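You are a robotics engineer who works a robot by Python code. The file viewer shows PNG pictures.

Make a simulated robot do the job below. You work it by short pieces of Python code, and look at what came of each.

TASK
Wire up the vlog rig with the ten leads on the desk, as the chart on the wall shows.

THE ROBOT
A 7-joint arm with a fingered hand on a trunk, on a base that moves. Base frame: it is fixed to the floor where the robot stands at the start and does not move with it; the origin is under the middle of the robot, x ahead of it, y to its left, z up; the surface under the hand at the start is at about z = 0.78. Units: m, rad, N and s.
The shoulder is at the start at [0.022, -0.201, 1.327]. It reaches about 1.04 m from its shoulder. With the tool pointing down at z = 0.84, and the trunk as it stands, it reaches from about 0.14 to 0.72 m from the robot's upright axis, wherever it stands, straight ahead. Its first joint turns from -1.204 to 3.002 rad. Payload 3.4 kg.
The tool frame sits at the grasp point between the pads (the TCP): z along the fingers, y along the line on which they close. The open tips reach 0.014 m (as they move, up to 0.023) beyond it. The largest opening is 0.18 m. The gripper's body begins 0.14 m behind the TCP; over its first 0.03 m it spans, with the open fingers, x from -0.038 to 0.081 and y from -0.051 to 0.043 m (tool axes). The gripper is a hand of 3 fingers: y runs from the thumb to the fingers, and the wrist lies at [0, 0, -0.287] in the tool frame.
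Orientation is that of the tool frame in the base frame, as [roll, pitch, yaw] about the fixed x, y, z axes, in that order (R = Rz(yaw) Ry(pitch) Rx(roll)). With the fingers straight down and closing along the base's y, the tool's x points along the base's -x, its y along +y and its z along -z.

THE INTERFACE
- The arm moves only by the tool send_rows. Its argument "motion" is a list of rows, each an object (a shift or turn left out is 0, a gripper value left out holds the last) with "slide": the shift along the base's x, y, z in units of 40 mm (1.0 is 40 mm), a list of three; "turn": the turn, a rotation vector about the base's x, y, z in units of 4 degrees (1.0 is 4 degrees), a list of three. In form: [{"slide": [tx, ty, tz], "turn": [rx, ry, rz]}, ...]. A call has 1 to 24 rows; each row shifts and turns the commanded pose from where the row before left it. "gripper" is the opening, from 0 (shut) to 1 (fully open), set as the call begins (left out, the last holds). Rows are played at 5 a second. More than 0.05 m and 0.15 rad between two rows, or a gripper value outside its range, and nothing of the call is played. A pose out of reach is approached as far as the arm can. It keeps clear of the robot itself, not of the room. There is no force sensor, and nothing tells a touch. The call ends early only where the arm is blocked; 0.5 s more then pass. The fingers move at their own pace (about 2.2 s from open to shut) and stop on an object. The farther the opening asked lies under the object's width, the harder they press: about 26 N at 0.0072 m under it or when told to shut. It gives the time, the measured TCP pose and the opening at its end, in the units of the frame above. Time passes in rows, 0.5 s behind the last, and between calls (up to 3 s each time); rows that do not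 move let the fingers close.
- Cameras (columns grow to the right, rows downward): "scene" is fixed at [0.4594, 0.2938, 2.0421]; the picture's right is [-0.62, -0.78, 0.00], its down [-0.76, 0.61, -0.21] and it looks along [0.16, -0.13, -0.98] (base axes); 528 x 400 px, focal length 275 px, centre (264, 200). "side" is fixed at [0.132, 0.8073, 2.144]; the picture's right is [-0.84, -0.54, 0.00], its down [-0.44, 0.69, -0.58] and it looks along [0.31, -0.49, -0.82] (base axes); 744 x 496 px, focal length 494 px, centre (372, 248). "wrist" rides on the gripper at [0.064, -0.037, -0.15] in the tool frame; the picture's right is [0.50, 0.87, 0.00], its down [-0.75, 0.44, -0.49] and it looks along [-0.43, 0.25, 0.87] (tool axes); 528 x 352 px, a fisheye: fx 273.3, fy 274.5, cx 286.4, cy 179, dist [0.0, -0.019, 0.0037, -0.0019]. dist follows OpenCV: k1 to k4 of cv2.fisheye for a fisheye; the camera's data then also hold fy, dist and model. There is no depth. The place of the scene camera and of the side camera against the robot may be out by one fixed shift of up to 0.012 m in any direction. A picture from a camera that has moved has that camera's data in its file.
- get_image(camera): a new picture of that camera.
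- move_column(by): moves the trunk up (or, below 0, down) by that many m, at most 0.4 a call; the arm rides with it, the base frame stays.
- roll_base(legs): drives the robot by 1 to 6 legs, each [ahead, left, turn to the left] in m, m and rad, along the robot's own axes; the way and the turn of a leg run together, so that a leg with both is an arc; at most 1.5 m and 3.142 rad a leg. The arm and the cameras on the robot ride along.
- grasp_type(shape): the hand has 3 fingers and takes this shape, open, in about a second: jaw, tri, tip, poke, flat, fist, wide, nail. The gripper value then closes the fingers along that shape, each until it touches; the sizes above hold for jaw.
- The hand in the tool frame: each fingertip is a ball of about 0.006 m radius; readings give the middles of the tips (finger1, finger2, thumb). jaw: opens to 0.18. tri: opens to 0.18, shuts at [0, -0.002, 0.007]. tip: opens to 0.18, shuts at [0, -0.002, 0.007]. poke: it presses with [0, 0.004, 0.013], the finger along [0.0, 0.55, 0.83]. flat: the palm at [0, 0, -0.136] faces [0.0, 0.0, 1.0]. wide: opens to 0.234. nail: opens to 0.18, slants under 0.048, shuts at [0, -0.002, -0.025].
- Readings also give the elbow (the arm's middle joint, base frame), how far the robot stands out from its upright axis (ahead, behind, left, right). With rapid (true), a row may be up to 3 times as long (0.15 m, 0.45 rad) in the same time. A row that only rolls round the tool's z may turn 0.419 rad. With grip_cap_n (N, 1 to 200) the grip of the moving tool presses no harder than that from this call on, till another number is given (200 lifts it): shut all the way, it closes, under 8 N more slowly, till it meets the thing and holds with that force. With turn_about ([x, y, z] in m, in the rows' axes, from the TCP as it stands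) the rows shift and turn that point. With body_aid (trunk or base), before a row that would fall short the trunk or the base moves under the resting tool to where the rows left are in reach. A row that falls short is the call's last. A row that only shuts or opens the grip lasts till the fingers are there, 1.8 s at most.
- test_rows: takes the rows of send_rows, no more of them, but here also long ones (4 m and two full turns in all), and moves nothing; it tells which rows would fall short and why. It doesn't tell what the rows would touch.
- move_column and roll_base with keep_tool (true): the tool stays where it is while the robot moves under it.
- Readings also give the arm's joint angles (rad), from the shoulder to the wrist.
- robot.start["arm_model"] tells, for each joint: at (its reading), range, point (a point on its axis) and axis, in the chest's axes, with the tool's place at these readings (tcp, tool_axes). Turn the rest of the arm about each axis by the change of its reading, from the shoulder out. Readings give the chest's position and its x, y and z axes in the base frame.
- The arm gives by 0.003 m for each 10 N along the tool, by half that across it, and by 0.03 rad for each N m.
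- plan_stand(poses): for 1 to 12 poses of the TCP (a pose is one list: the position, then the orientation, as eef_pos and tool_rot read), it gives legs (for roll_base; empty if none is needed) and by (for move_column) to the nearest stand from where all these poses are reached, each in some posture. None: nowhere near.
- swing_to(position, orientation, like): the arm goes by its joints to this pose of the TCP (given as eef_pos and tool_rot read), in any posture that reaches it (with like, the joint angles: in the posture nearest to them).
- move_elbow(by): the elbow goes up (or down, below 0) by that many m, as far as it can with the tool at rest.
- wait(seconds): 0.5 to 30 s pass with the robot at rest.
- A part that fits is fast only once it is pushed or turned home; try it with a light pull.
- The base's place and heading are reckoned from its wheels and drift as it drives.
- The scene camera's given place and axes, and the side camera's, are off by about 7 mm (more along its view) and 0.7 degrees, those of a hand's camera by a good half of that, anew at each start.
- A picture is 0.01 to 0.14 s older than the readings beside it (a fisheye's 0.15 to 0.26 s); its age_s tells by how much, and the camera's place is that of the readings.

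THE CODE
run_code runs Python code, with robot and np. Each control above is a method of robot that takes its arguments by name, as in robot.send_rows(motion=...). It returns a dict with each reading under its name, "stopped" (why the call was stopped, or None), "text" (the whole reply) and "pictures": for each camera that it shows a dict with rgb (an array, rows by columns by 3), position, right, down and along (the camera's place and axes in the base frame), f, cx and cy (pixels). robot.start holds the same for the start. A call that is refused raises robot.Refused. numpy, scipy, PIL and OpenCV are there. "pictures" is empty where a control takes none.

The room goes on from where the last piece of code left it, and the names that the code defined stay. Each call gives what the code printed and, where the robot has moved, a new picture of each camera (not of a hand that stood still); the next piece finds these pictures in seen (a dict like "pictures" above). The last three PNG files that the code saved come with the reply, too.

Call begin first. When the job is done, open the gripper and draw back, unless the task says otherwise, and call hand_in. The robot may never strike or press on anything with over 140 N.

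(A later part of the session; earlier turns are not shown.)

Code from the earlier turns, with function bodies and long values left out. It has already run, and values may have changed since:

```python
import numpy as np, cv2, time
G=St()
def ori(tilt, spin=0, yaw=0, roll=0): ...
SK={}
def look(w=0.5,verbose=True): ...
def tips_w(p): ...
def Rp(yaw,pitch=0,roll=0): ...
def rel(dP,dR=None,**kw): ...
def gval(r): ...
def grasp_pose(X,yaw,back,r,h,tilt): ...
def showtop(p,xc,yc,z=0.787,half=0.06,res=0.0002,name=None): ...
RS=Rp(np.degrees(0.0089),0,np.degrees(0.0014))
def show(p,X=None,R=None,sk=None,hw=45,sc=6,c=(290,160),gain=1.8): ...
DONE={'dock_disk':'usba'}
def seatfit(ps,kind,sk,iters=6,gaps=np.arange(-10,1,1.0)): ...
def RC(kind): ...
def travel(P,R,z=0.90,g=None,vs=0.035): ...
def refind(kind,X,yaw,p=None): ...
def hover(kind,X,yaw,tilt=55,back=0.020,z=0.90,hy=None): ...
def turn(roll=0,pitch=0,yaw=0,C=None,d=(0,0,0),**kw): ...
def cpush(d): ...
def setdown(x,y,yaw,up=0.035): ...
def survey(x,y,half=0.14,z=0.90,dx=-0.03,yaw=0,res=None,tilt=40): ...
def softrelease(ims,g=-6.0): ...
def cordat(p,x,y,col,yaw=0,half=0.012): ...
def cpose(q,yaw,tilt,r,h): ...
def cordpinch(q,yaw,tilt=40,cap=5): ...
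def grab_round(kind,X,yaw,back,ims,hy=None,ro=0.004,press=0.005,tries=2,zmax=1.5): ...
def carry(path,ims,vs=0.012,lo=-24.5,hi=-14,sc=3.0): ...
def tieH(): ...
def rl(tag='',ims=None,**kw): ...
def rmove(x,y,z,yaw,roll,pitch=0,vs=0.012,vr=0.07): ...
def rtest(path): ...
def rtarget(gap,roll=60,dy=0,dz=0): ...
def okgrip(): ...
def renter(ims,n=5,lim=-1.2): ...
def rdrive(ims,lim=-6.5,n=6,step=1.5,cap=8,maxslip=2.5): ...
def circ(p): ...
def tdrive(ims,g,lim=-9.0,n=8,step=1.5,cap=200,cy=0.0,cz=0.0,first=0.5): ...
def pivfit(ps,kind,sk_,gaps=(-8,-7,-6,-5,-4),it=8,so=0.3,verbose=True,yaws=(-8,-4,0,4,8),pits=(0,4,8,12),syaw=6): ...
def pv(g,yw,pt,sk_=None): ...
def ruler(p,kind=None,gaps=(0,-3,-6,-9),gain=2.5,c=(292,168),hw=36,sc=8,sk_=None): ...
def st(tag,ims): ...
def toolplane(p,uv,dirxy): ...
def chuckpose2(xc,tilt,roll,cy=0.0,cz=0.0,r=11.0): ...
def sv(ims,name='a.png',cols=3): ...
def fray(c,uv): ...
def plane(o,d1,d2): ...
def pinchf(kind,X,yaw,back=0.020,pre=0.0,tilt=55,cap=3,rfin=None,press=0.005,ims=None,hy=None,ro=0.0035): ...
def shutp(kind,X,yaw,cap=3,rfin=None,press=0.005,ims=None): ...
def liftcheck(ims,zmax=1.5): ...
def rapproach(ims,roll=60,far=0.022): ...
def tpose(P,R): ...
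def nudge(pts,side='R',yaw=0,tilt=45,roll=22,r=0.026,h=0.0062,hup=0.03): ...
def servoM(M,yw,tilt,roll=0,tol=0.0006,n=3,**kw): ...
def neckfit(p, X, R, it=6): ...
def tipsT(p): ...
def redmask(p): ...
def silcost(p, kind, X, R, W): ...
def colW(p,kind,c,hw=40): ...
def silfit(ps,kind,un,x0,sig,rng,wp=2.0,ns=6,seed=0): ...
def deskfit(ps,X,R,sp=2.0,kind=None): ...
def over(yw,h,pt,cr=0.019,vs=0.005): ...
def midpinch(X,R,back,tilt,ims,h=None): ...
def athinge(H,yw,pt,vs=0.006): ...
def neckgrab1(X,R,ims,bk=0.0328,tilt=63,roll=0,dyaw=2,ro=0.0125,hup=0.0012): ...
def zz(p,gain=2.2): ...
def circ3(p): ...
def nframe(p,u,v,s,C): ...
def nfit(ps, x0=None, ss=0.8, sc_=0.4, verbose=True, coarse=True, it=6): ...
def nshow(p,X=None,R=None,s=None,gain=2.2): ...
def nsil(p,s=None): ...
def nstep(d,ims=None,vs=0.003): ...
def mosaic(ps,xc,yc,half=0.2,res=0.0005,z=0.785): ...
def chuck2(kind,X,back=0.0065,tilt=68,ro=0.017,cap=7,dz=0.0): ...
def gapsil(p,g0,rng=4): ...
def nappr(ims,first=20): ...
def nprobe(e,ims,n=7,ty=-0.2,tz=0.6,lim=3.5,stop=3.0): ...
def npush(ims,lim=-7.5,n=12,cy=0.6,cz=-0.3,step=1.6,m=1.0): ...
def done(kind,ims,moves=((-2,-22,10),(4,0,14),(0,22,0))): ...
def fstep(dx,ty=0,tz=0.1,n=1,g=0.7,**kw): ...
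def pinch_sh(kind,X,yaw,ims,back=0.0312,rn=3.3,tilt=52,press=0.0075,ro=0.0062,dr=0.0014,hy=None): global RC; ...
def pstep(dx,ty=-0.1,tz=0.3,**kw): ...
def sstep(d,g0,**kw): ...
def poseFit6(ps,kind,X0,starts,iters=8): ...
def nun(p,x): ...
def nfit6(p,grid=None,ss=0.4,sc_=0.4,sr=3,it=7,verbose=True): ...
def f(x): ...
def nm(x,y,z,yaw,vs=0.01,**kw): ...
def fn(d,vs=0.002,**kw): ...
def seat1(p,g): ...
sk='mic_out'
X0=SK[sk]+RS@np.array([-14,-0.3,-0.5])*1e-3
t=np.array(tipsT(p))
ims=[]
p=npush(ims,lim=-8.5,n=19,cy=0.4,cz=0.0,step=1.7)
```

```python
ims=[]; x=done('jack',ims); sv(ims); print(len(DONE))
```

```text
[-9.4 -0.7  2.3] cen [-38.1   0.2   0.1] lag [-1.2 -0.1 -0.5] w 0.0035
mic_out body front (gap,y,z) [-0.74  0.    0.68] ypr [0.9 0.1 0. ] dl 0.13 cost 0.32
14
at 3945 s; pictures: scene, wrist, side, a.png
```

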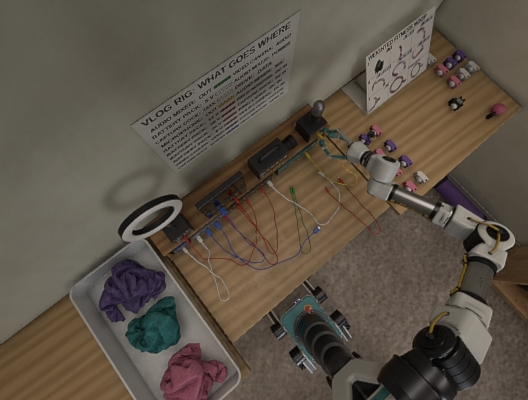

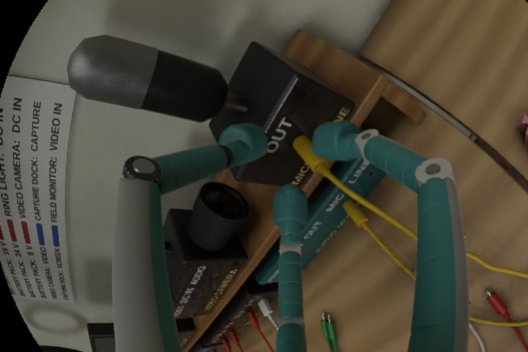

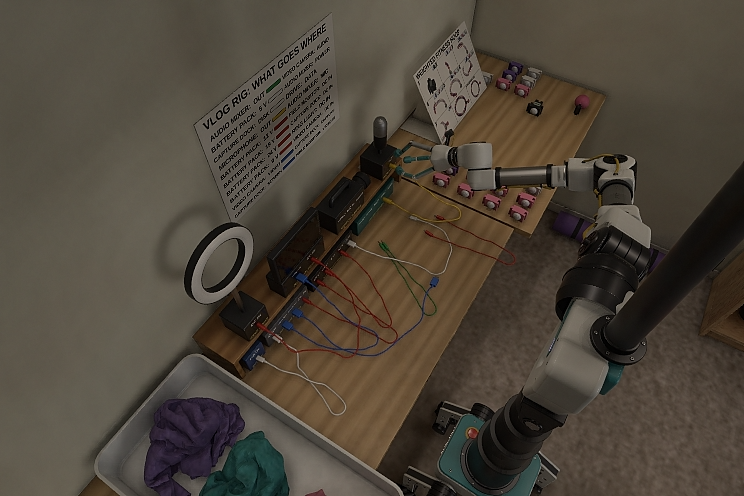

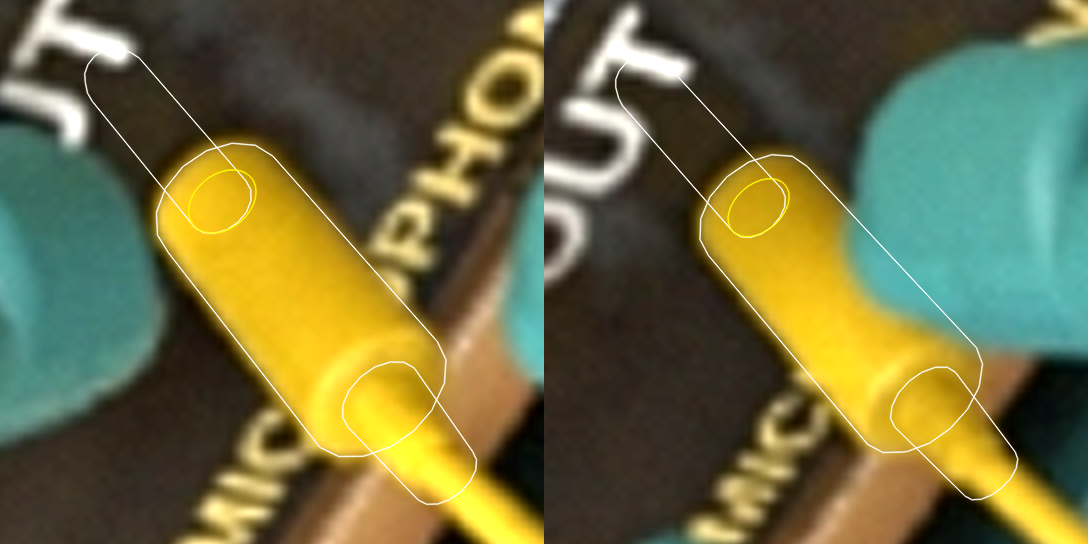

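```python
rel([-0.03,0,0.015],vs=0.015); look(0.5,False)
o1=survey(0.56,-0.13,half=0.13,z=0.97,dx=-0.0,tilt=40)
p1=G.p
travel([0.50,-0.17,0.97],ori(35,90,0),z=0.97,g=gval(0.07)); p2=look(0.5,False)
o2=showtop(p2,0.47,-0.15,half=0.16,res=0.0004)
sv([o1,o2],cols=2); print(G.r['elbow'],G.r['joint angles'],p2['nlm'])
```

```text
nlm 18 elbow [0.058, -0.2842, 1.251]
[0.0427, -0.2841, 1.3941] [0.031, 1.796, -0.679, 2.232, 0.572, -0.546, -1.902] 14
at 3952 s; pictures: scene, wrist, side, a.png
```

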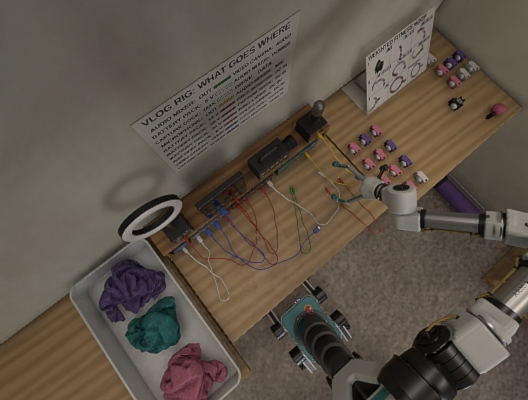

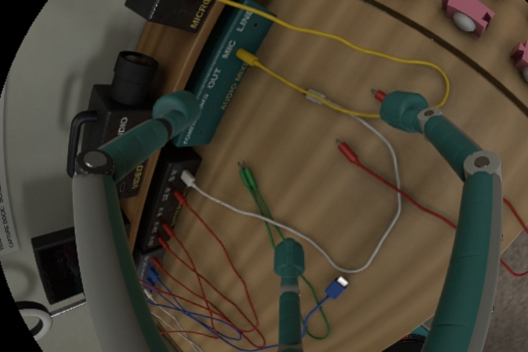

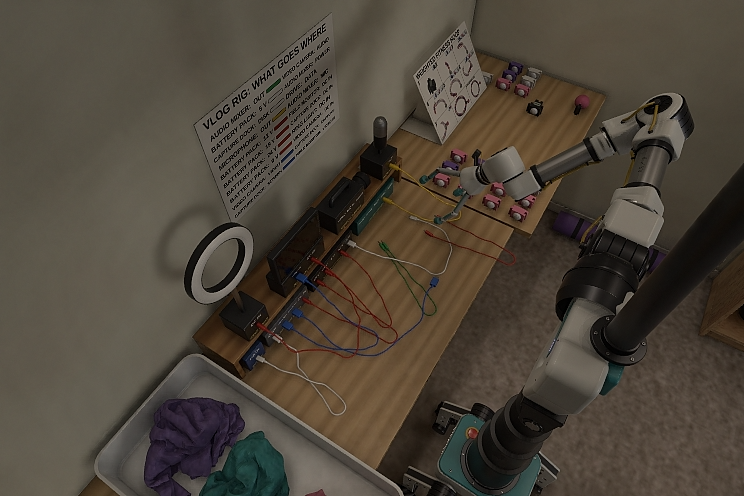

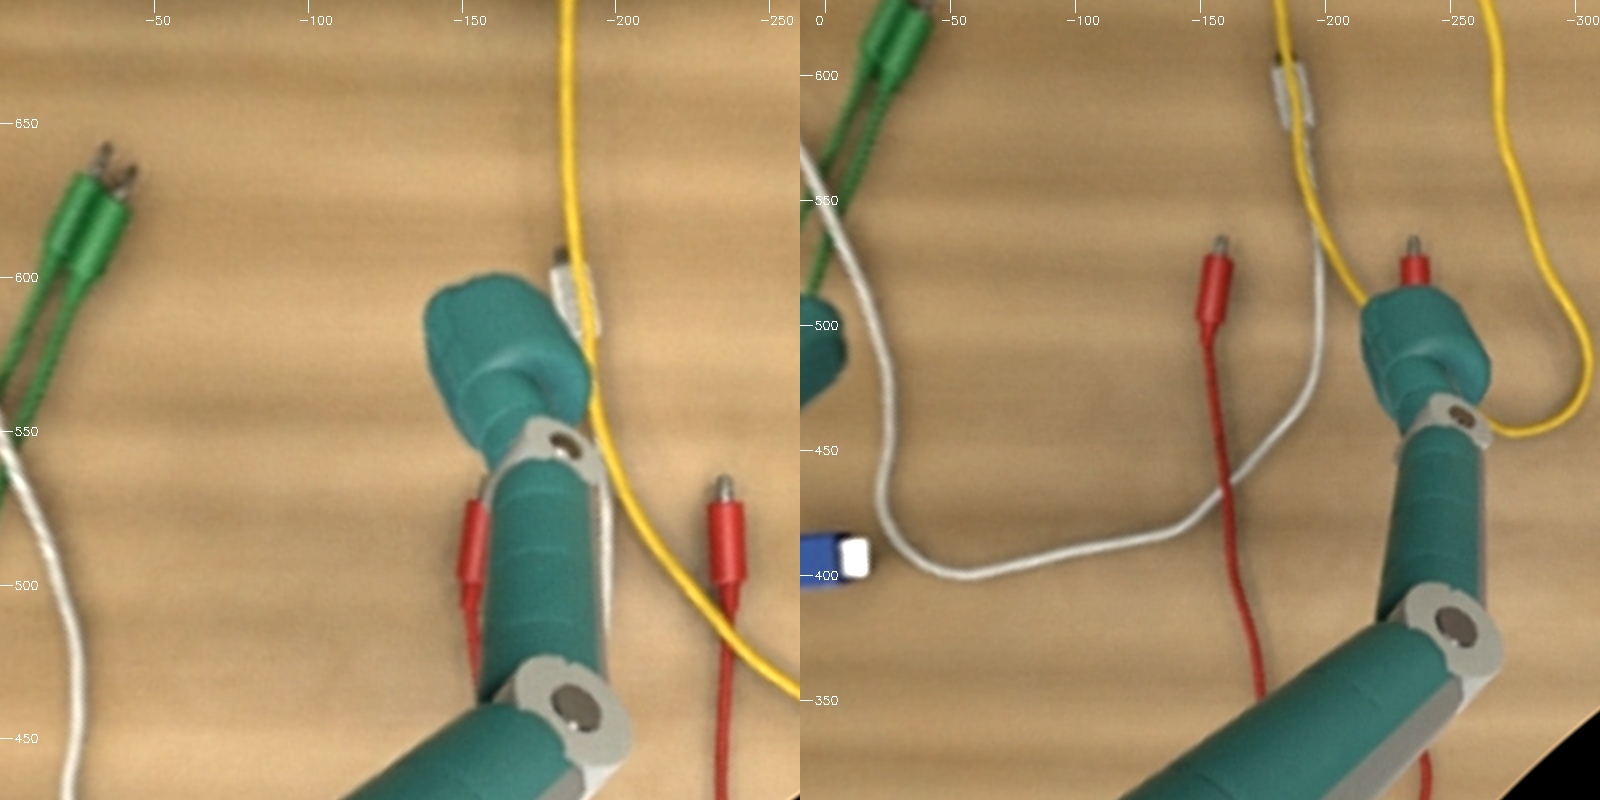

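```python
ims=[]; sk='b9'
P,R=grasp_pose(np.array([0.375,-0.06,0.787]),45,0.0215,RC('dc'),0.01,55); print(tpose(P,R))
X,yaw=hover('dc',np.array([0.528,-0.158,0.787]),-8,back=0.0215,z=0.92)
p=G.p; ims.append(show(p,X,Rp(yaw),hw=70,sc=4)); XR1,yR1=X,yaw; print(G.r['elbow']); print(tpose(P,R)); sv(ims)
```

```text
would fall short: row 1 (row 1: joint 5 at its end (1 is at the shoulder); short by 0.007 m and 0.035 rad; another posture of the arm reaches the last pose; with body_aid the robot looks for a place from which the rows a
found [ 526.2 -157.3  786.3] -8.5 cost 0.11 nlm 22
[0.0526, -0.2756, 1.2258]
every row is in reach
at 3956 s; pictures: scene, wrist, side, a.png
```

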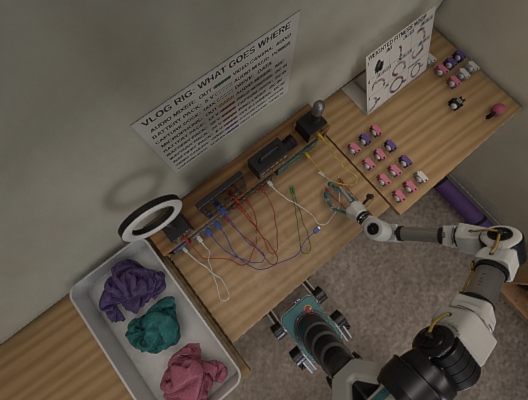

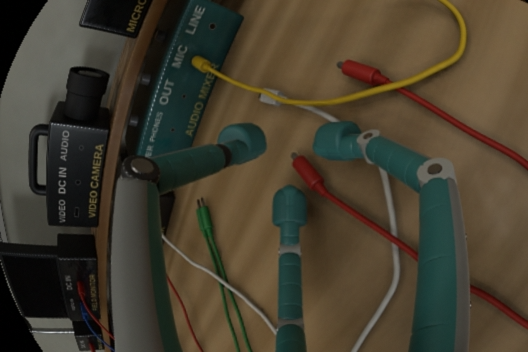

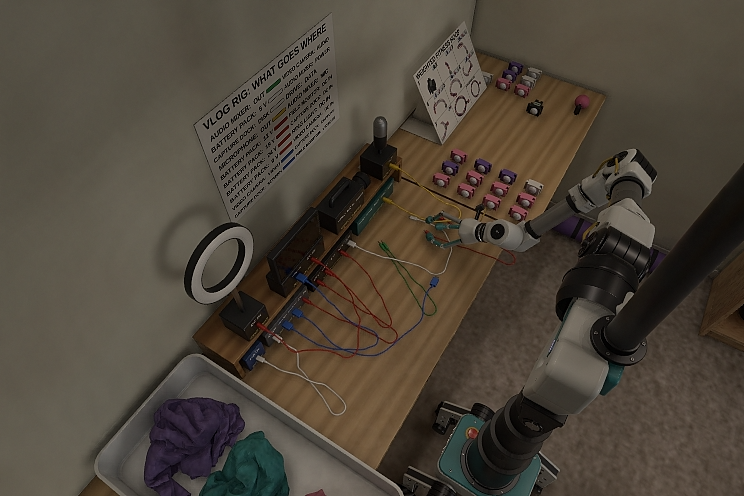

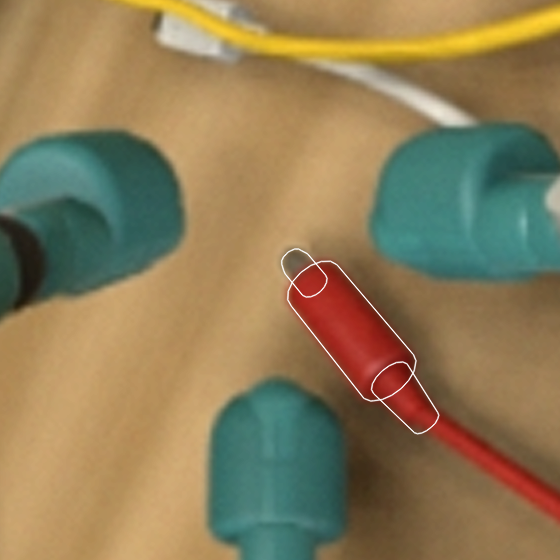

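```python
ims=[]
try:
    p,X,R=grab_round('dc',XR1,yR1,0.0205,ims)
    ims=ims[-1:]
    r=carry([(0.50,-0.135,0.803,5),(0.455,-0.10,0.805,22),(0.41,-0.07,0.803,36),(0.378,-0.06,0.798,42)],ims,vs=0.014)
    if r is not None:
        p=setdown(0.375,-0.06,42); XR1,yR1=refind('dc',np.array([0.375,-0.06,0.787]),42); ims.append(show(p,XR1,Rp(yR1),hw=70,sc=4))
finally: sv(ims)
```

```text
down [[-22.1, -13.4, 2.7], [-21.7, 13.4, 3.0], [-8.4, 0.6, 22.3]]
shut 0.0115 [[-21.6, -11.4, 1.0], [-19.6, 11.1, 0.6], [-15.0, -0.8, 10.7]] [1.13 3.18 0.  ] 8.3 lag [ 0.4 -0.3  0.1]
w 0.0115
firm w 0.0127
lifted tip [-177.25 -282.19  -20.63] ypr [-2.6  2.4 -0.1] mid [-21.7   1.    1.3] dl 0.04 cost 0.19 nlm 26 t 3968
[[-22.9, -8.9, 0.8], [-20.5, 10.9, -0.2], [-16.0, -1.0, 11.1]] col 0.9166666666666666 w 0.0126
at [ 500. -135.  803.] [4.7 0.5 0. ] mid [-21.7   1.    1.1] c 0.20 n 22
        [[8.9, 3.7, 6.1], [-11.1, 4.5, 6.8], [0.2, -8.1, 5.1]] 0.0126
at [ 457. -100.  805.] [22.2 -1.5 -0. ] mid [-21.6   1.    1.2] c 0.20 n 11
        [[8.9, 3.7, 6.1], [-11.1, 4.5, 6.8], [0.2, -8.1, 5.1]] 0.0126
at [409. -70. 806.] [35.8 -1.5  0. ] mid [-21.    1.    0.9] c 0.23 n 0
        [[8.9, 3.7, 6.1], [-11.1, 4.5, 6.8], [0.2, -8.1, 5.1]] 0.0126
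at [379. -60. 797.] [41.6 -0.2 -0. ] mid [-20.7   0.9   1.1] c 0.19 n 0
        [[8.9, 3.7, 6.1], [-11.1, 4.5, 6.8], [0.2, -8.1, 5.1]] 0.0126
found [373.6 -60.6 786.4] 43.2 cost 0.16 nlm 0
at 3984 s; pictures: scene, wrist, side, a.png
```

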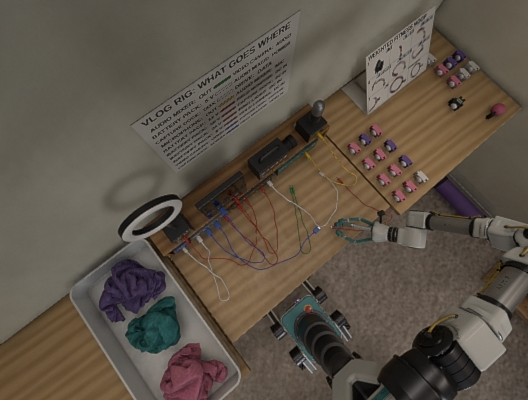

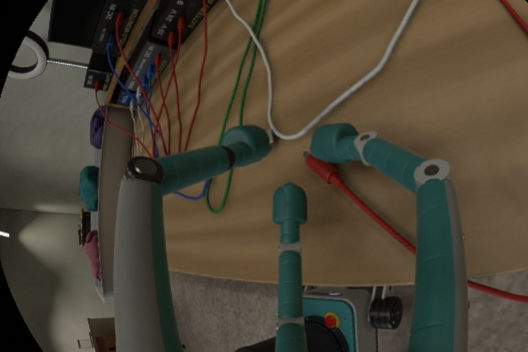

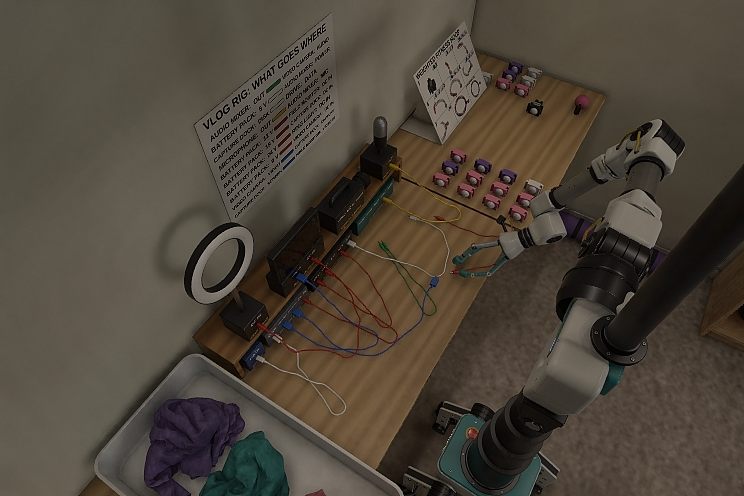

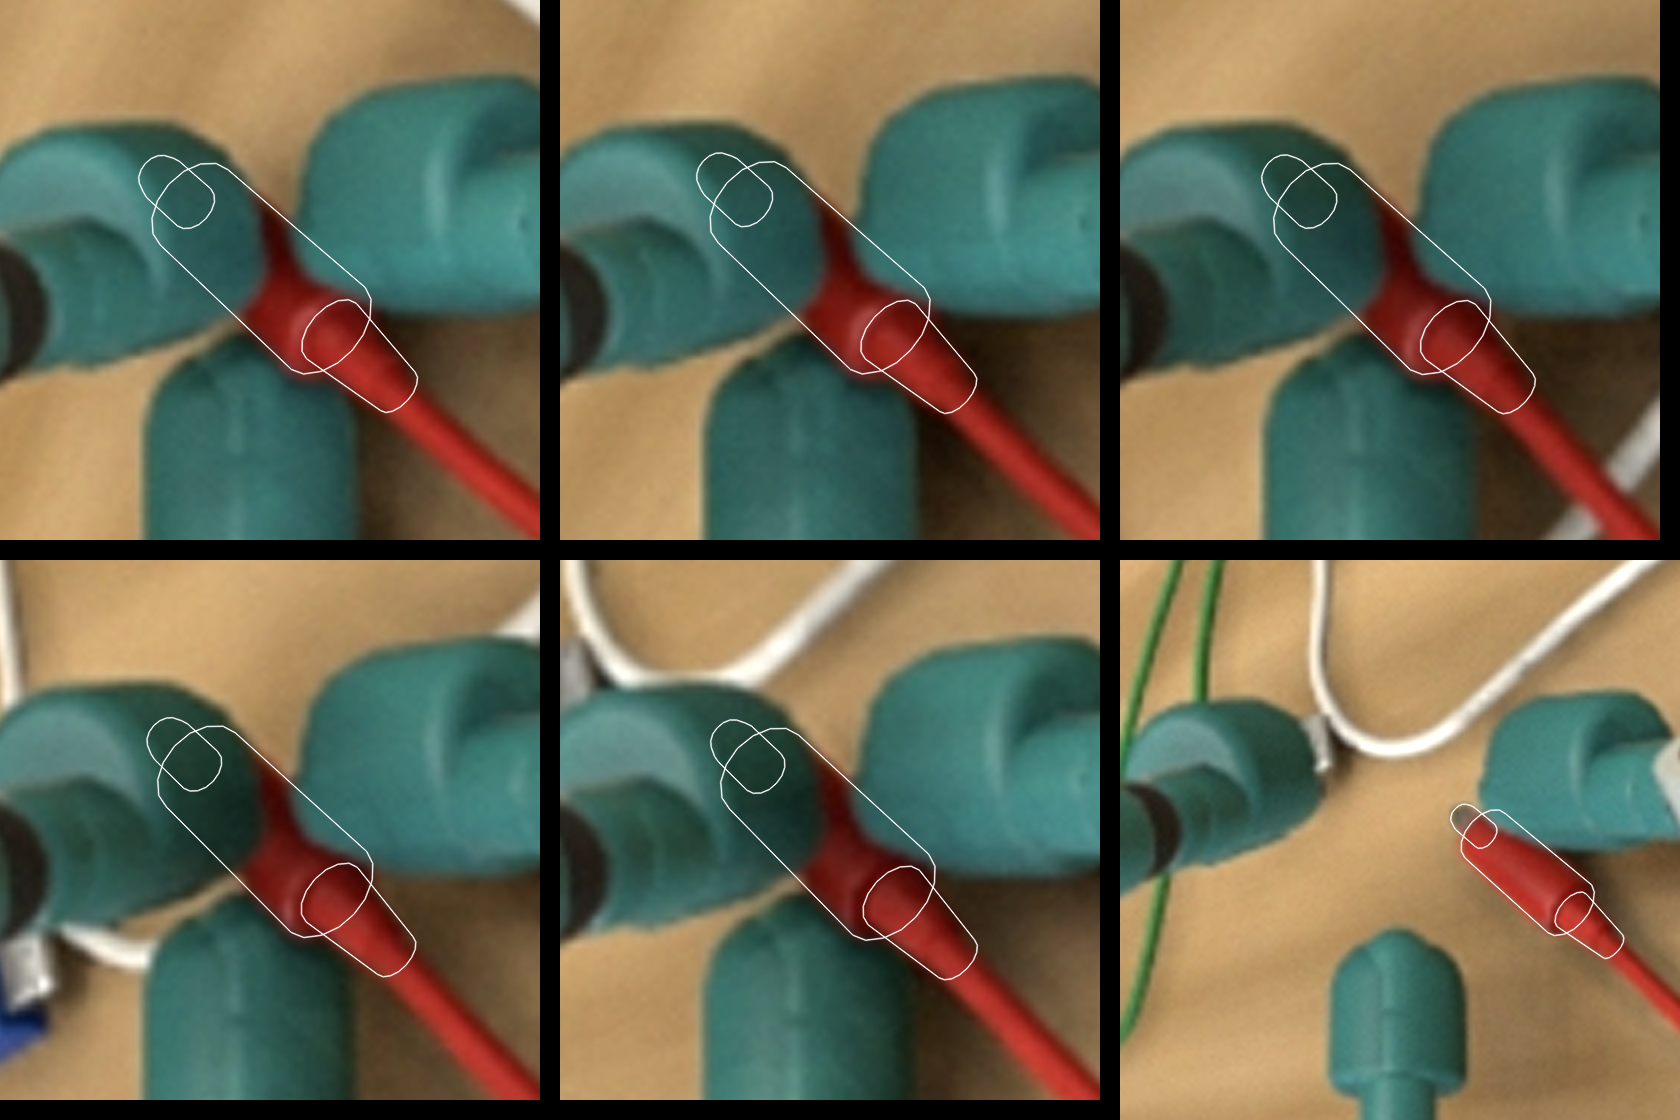

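```python
P,R=cpose((0.478,-0.193),-10,40,0.022,0.04)
travel(P,R,z=0.88,g=gval(0.022)); p=look(0.5,False); print(p['nlm'],G.r['elbow'])
q=cordat(p,0.478,-0.193,'white',yaw=-12); print(q)
o=showtop(p,0.52,-0.19,half=0.1,res=0.00025); sv(o)
```

```text
23 [0.0433, -0.2856, 1.2862]
cord off [8.1 5.1 3.4]
[ 0.4791 -0.1876  0.7831]
at 3990 s; pictures: scene, wrist, side, a.png
```

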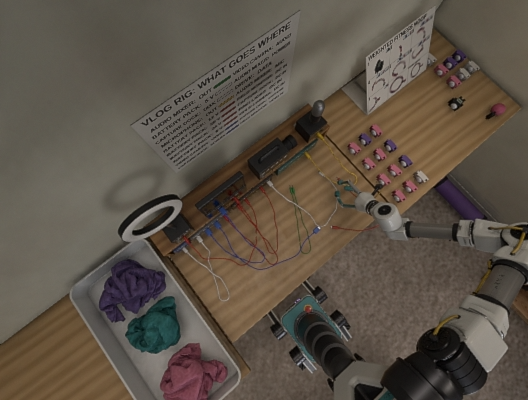

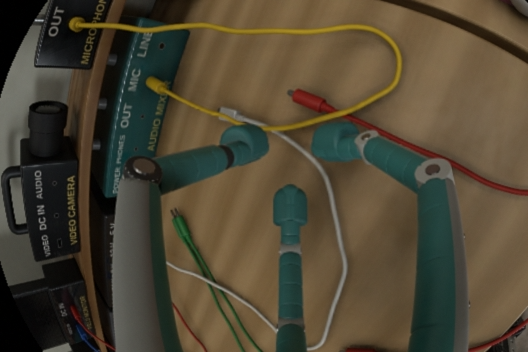

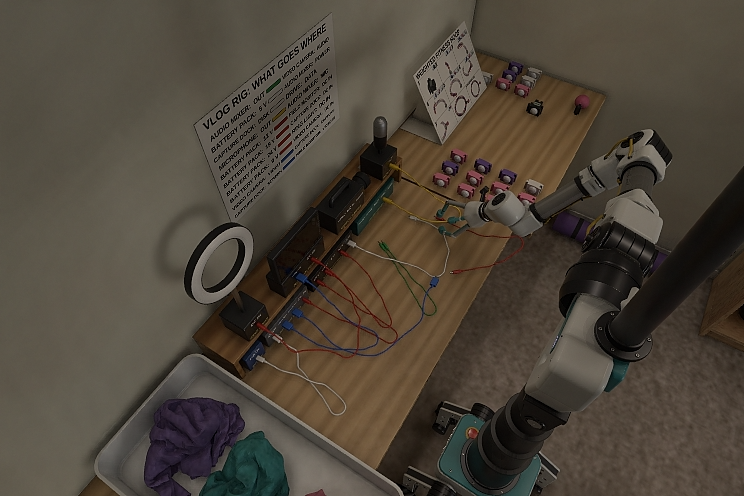

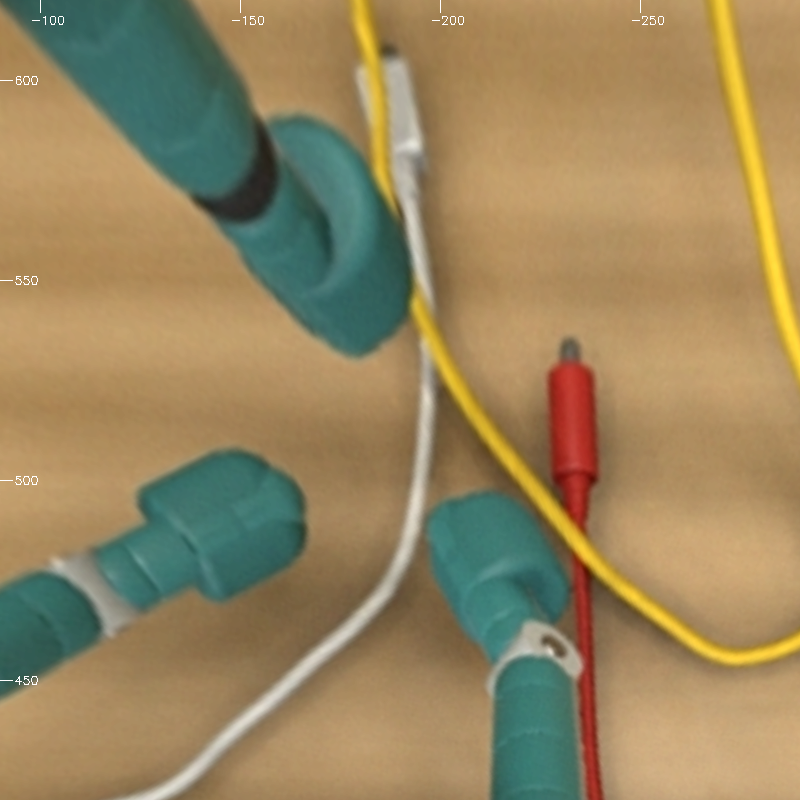

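```python
q=cordat(p,0.485,-0.192,'white',yaw=-14); print(q)
p=cordpinch(q,-14,tilt=38)
ims=[]
turn(d=(-18,22,5),yaw=6,vs=0.012,vr=0.06); p=look(0.5,False); ims.append(showtop(p,0.52,-0.15,half=0.1,res=0.0004))
turn(d=(-12,30,0),yaw=12,vs=0.012,vr=0.06); p=look(0.5,False); ims.append(showtop(p,0.52,-0.15,half=0.1,res=0.0004))
turn(d=(0,28,0),yaw=14,vs=0.012,vr=0.06); p=look(0.5,False); ims.append(showtop(p,0.52,-0.15,half=0.1,res=0.0004))
sv(ims); print(G.r['width'],tipsT(p))
```

```text
cord off [2.7 1.1 1. ]
[ 0.4854 -0.1905  0.7831]
cordpinch w 0.0 [[2.3, -5.8, 6.5], [4.8, 4.0, 6.1], [10.1, -2.5, 11.2]]
0.0 [[5.0, 3.0, 6.9], [-5.2, 2.9, 8.2], [0.4, -5.1, 7.4]]
at 4002 s; pictures: scene, wrist, side, a.png
```

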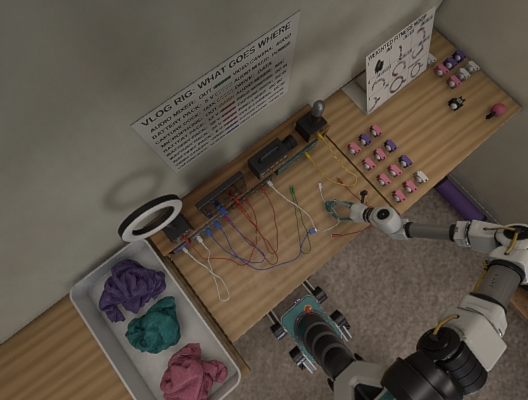

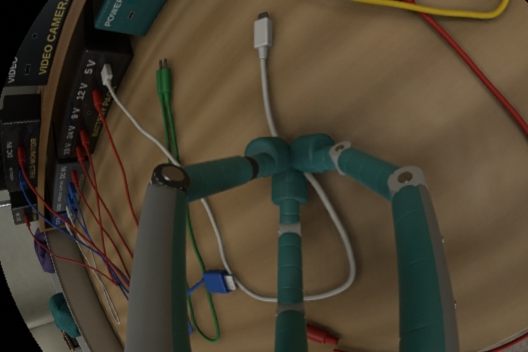

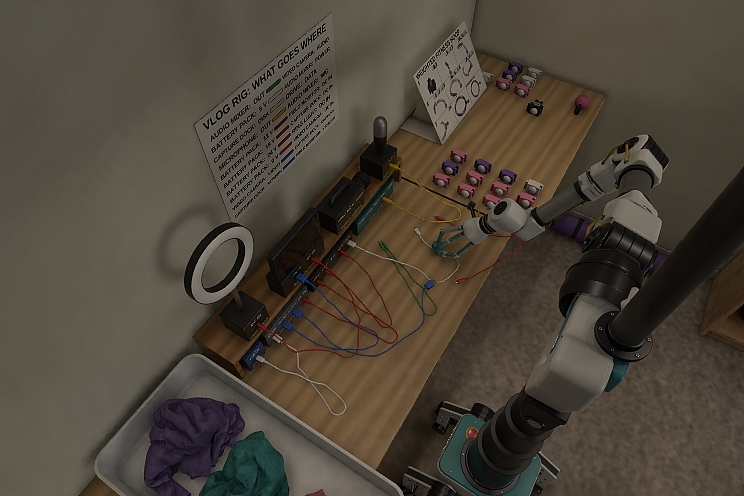

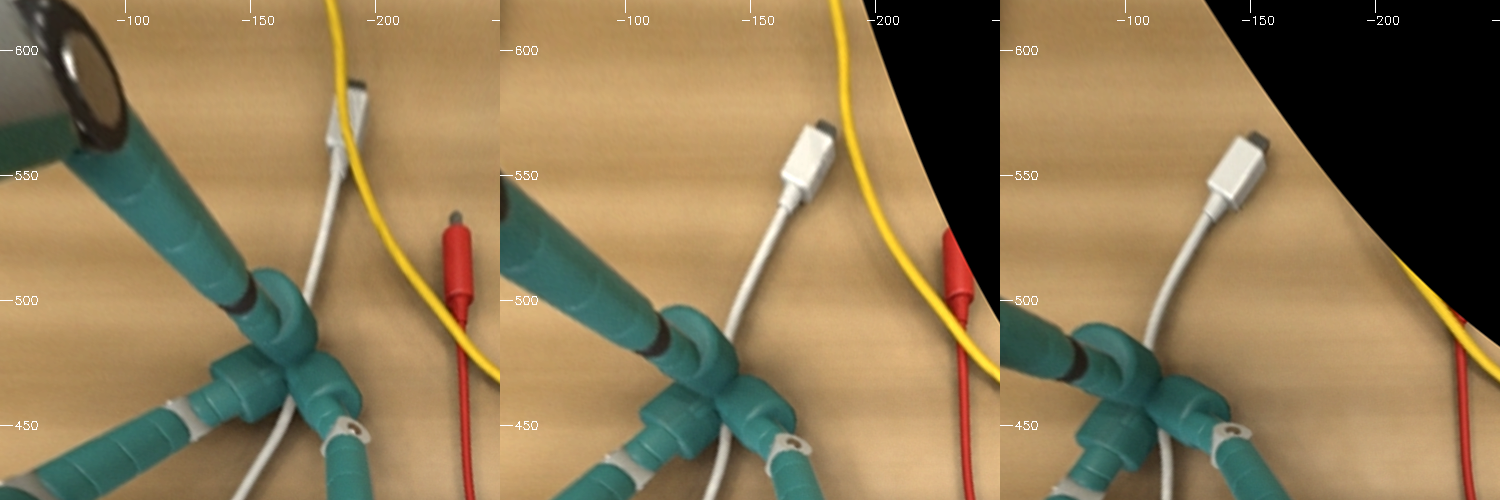

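```python
ims=[]
turn(d=(4,18,8),yaw=14,vs=0.012,vr=0.06); p=look(0.5,False); ims.append(showtop(p,0.52,-0.10,half=0.1,res=0.0004))
turn(d=(10,10,6),yaw=10,vs=0.012,vr=0.06); p=look(0.5,False); ims.append(showtop(p,0.52,-0.10,half=0.1,res=0.0004))
sv(ims); print(G.r['width'],tipsT(p),np.round(tips_w(p).mean(0),4))
```

```text
0.0 [[5.0, 3.0, 6.9], [-5.2, 2.9, 8.2], [0.4, -5.1, 7.4]] [ 0.4734 -0.0799  0.8064]
at 4009 s; pictures: scene, wrist, side, a.png
```

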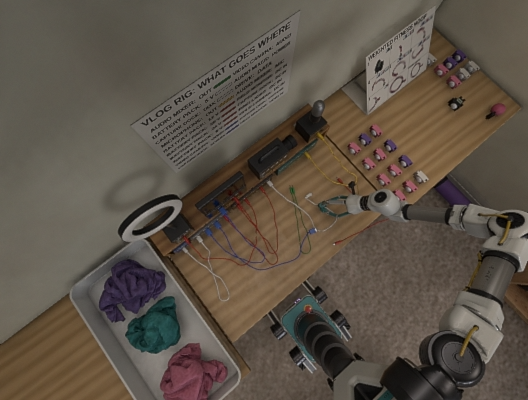

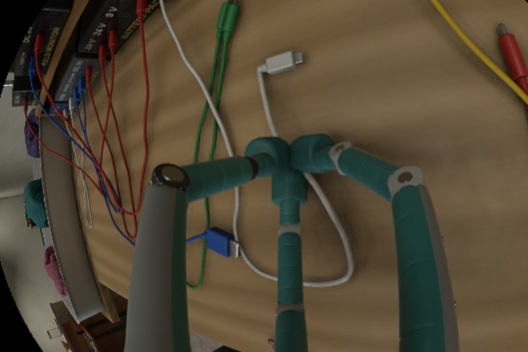

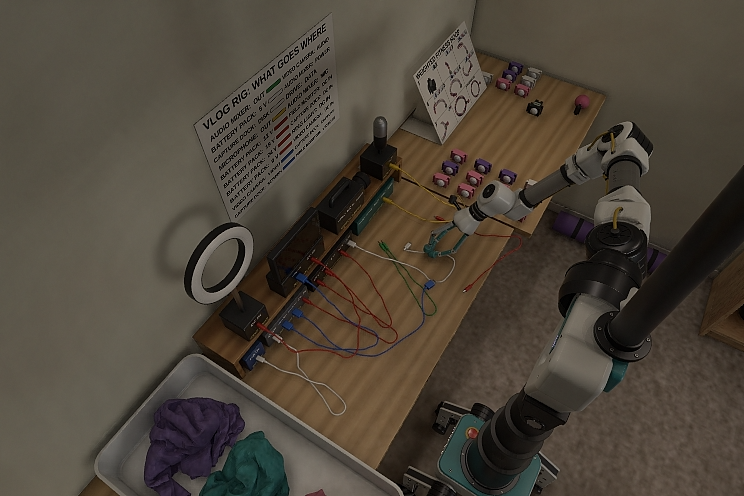

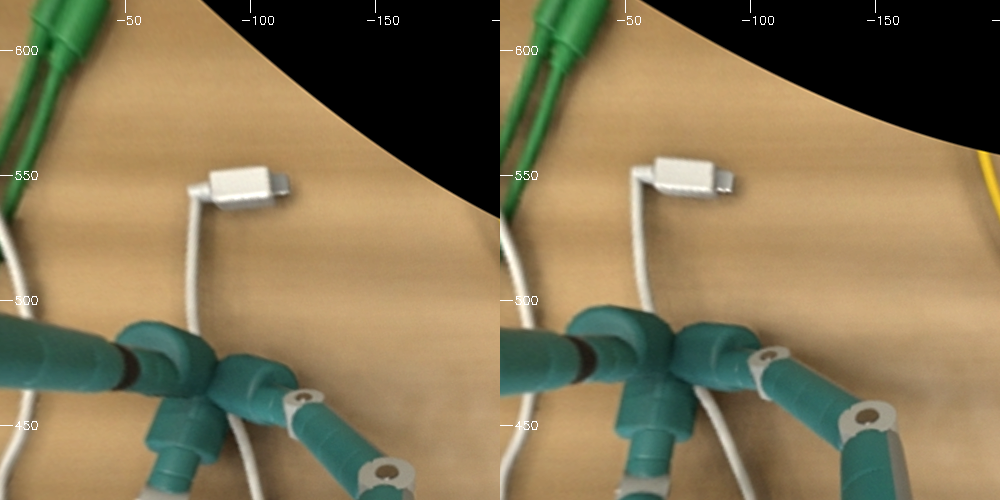

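```python
ims=[]
turn(d=(-22,-2,-8),yaw=-4,vs=0.012,vr=0.06); p=look(0.5,False); ims.append(showtop(p,0.50,-0.10,half=0.1,res=0.0004))
turn(d=(-14,-12,-4),yaw=-8,vs=0.012,vr=0.06); p=look(0.5,False); ims.append(showtop(p,0.50,-0.10,half=0.1,res=0.0004))
turn(d=(-6,-14,0),yaw=-6,vs=0.012,vr=0.06); p=look(0.5,False); ims.append(showtop(p,0.50,-0.10,half=0.1,res=0.0004))
sv(ims); print(G.r['width'],tipsT(p),np.round(tips_w(p).mean(0),4))
```

```text
0.0 [[5.0, 3.0, 6.9], [-5.2, 2.9, 8.2], [0.4, -5.1, 7.4]] [ 0.4302 -0.1102  0.7951]
at 4016 s; pictures: scene, wrist, side, a.png
```

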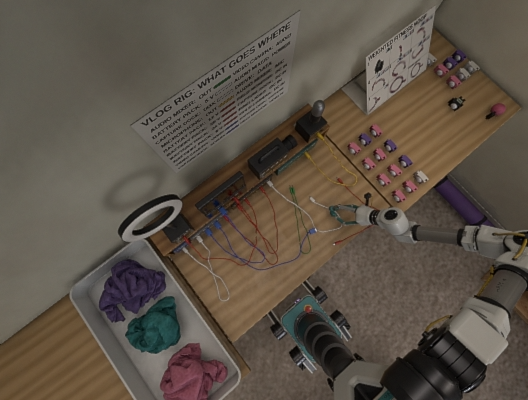

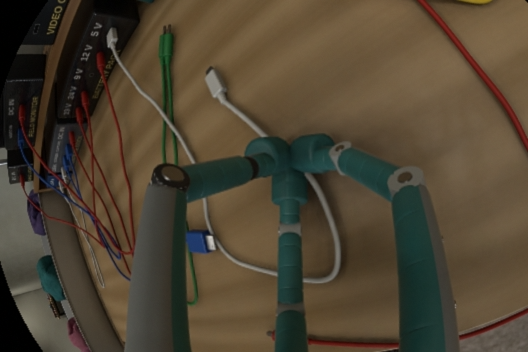

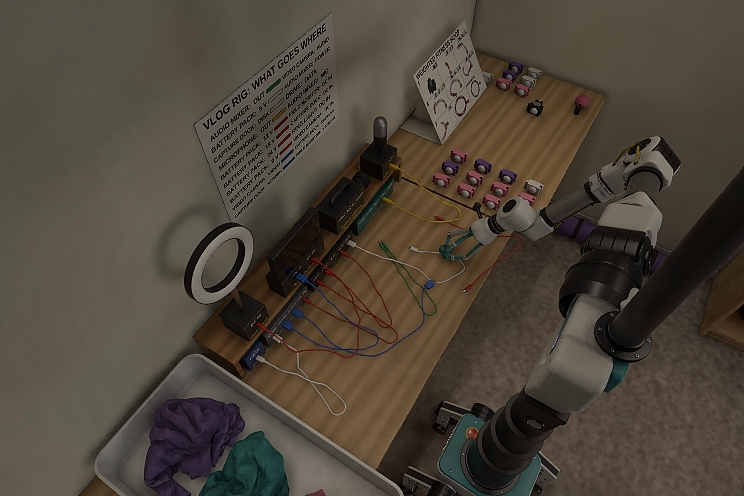

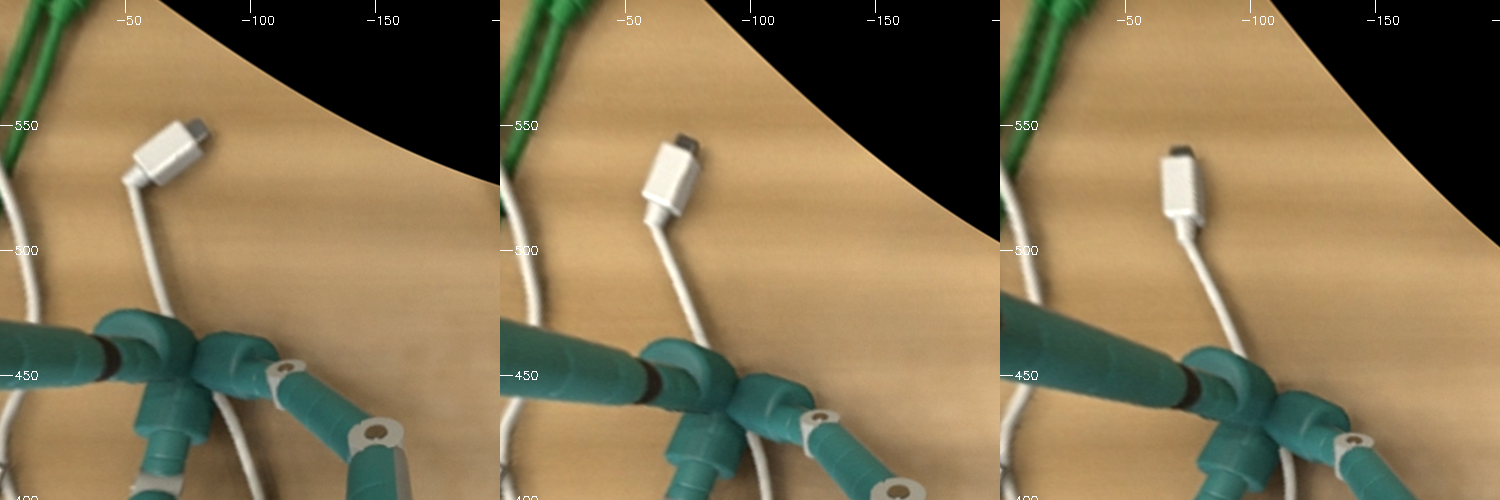

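```python
rel([0,0,-0.005],vs=0.005); rel([0,0,0],gripper=gval(0.014),hold=2,grip_cap_n=200); rel([0,0,0.03],vs=0.012); look(0.5,False)
travel([0.36,-0.13,0.92],ori(25,90,10),z=0.92,g=gval(0.07)); p=look(0.5,False); print(p['nlm'],G.r['elbow'])
o=showtop(p,0.38,-0.10,half=0.2,res=0.0004); sv(o)
```

```text
2 [-0.108, -0.2446, 1.1938]
at 4028 s; pictures: scene, wrist, side, a.png
```

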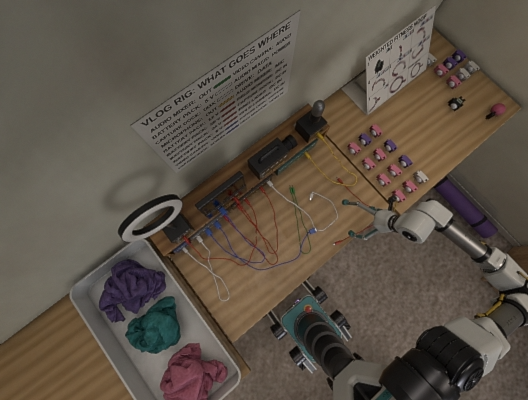

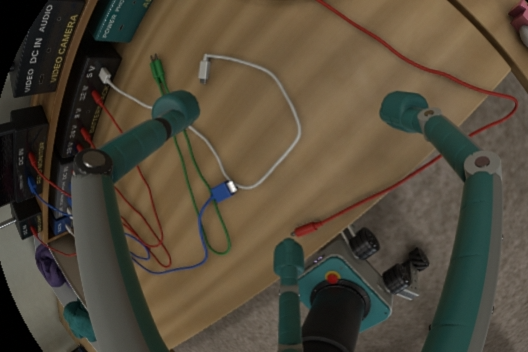

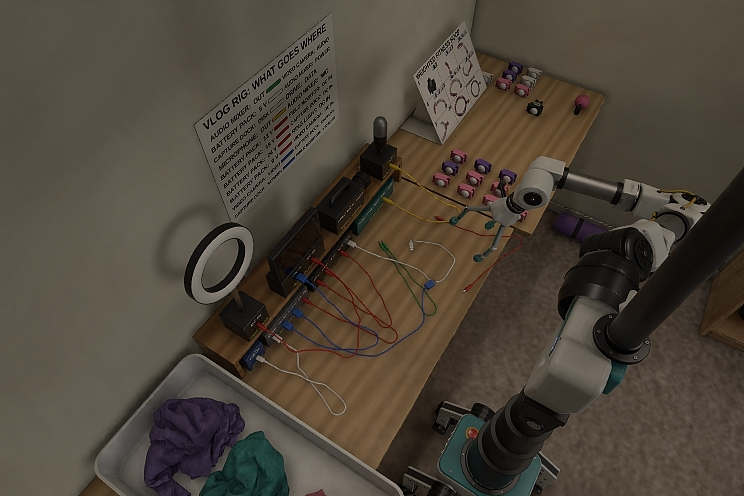

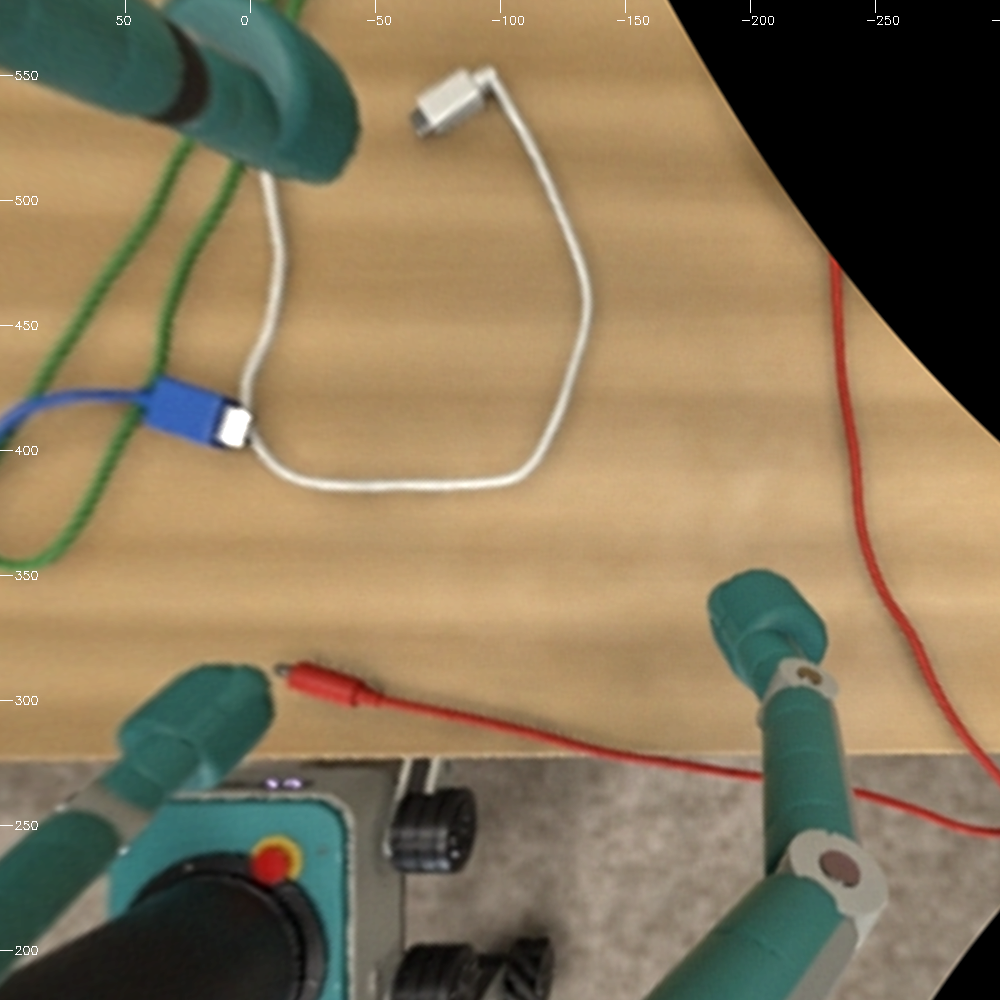

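```python
XR1,yR1=refind('dc',np.array([0.312,-0.016,0.787]),76)
for tl in (55,45,35,25):
    for hy in (76,62,50):
        P,R=grasp_pose(XR1,hy,0.0205,RC('dc'),0.008,tl); print(tl,hy,tpose(P,R)[:150])
print(G.r['joint angles'],G.r['trunk travel left (down, up)'],G.r['chest position'])
```

```text
found [310.2 -18.7 786.5] 73.1 cost 0.17 nlm 2
55 76 every row is in reach
55 62 every row is in reach
55 50 every row is in reach
45 76 every row is in reach
45 62 every row is in reach
45 50 every row is in reach
35 76 every row is in reach
35 62 every row is in reach
35 50 every row is in reach
25 76 every row is in reach
25 62 every row is in reach
25 50 every row is in reach
[-0.852, 1.009, 0.707, 2.157, -2.009, 1.148, 0.009] [-0.44, 0.103] [0.0022, 0.2892, 1.3338]
at 4028 s; pictures: scene, wrist, side
```

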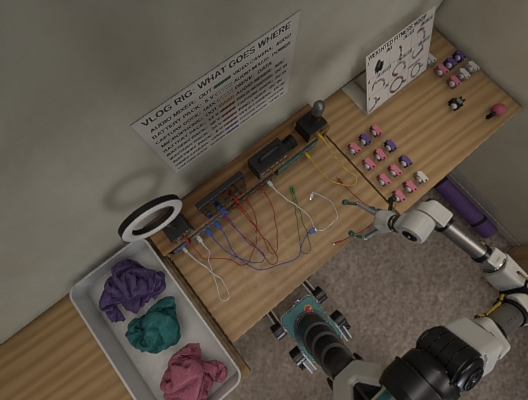

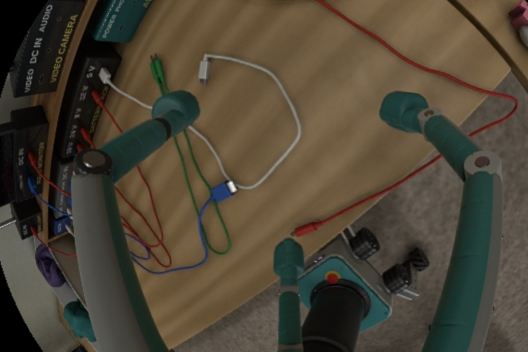

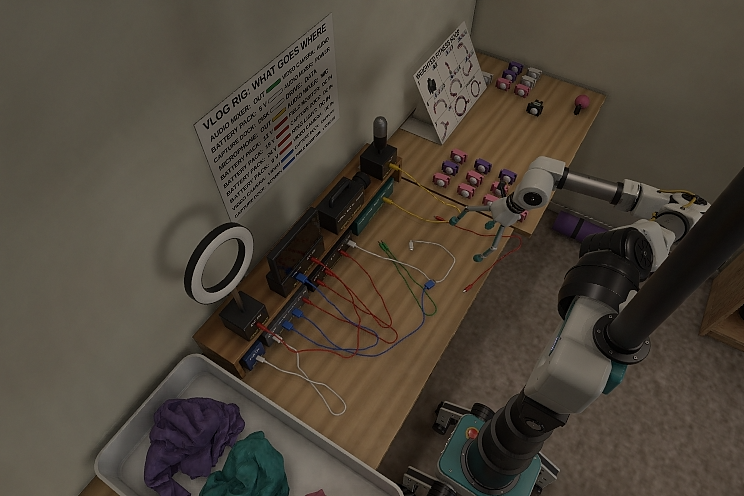

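```python
ims=[]; sk='b9'
XR1,yR1=hover('dc',XR1,yR1,back=0.0205,z=0.90); p=G.p
ims.append(show(p,XR1,Rp(yR1),hw=70,sc=4)); print(G.r['elbow'],G.r['joint angles'],np.round((p['Pt']-np.array(G.r['eef_pos']))*1e3,1)); sv(ims)
```

```text
found [309.5 -19.  786.5] 73.1 cost 0.13 nlm 0
[-0.0923, -0.1783, 1.0797] [-0.525, 0.77, 0.288, 1.506, -1.267, 1.349, -1.862] [ 0.1 -0.7  0.2]
at 4033 s; pictures: scene, wrist, side, a.png
```

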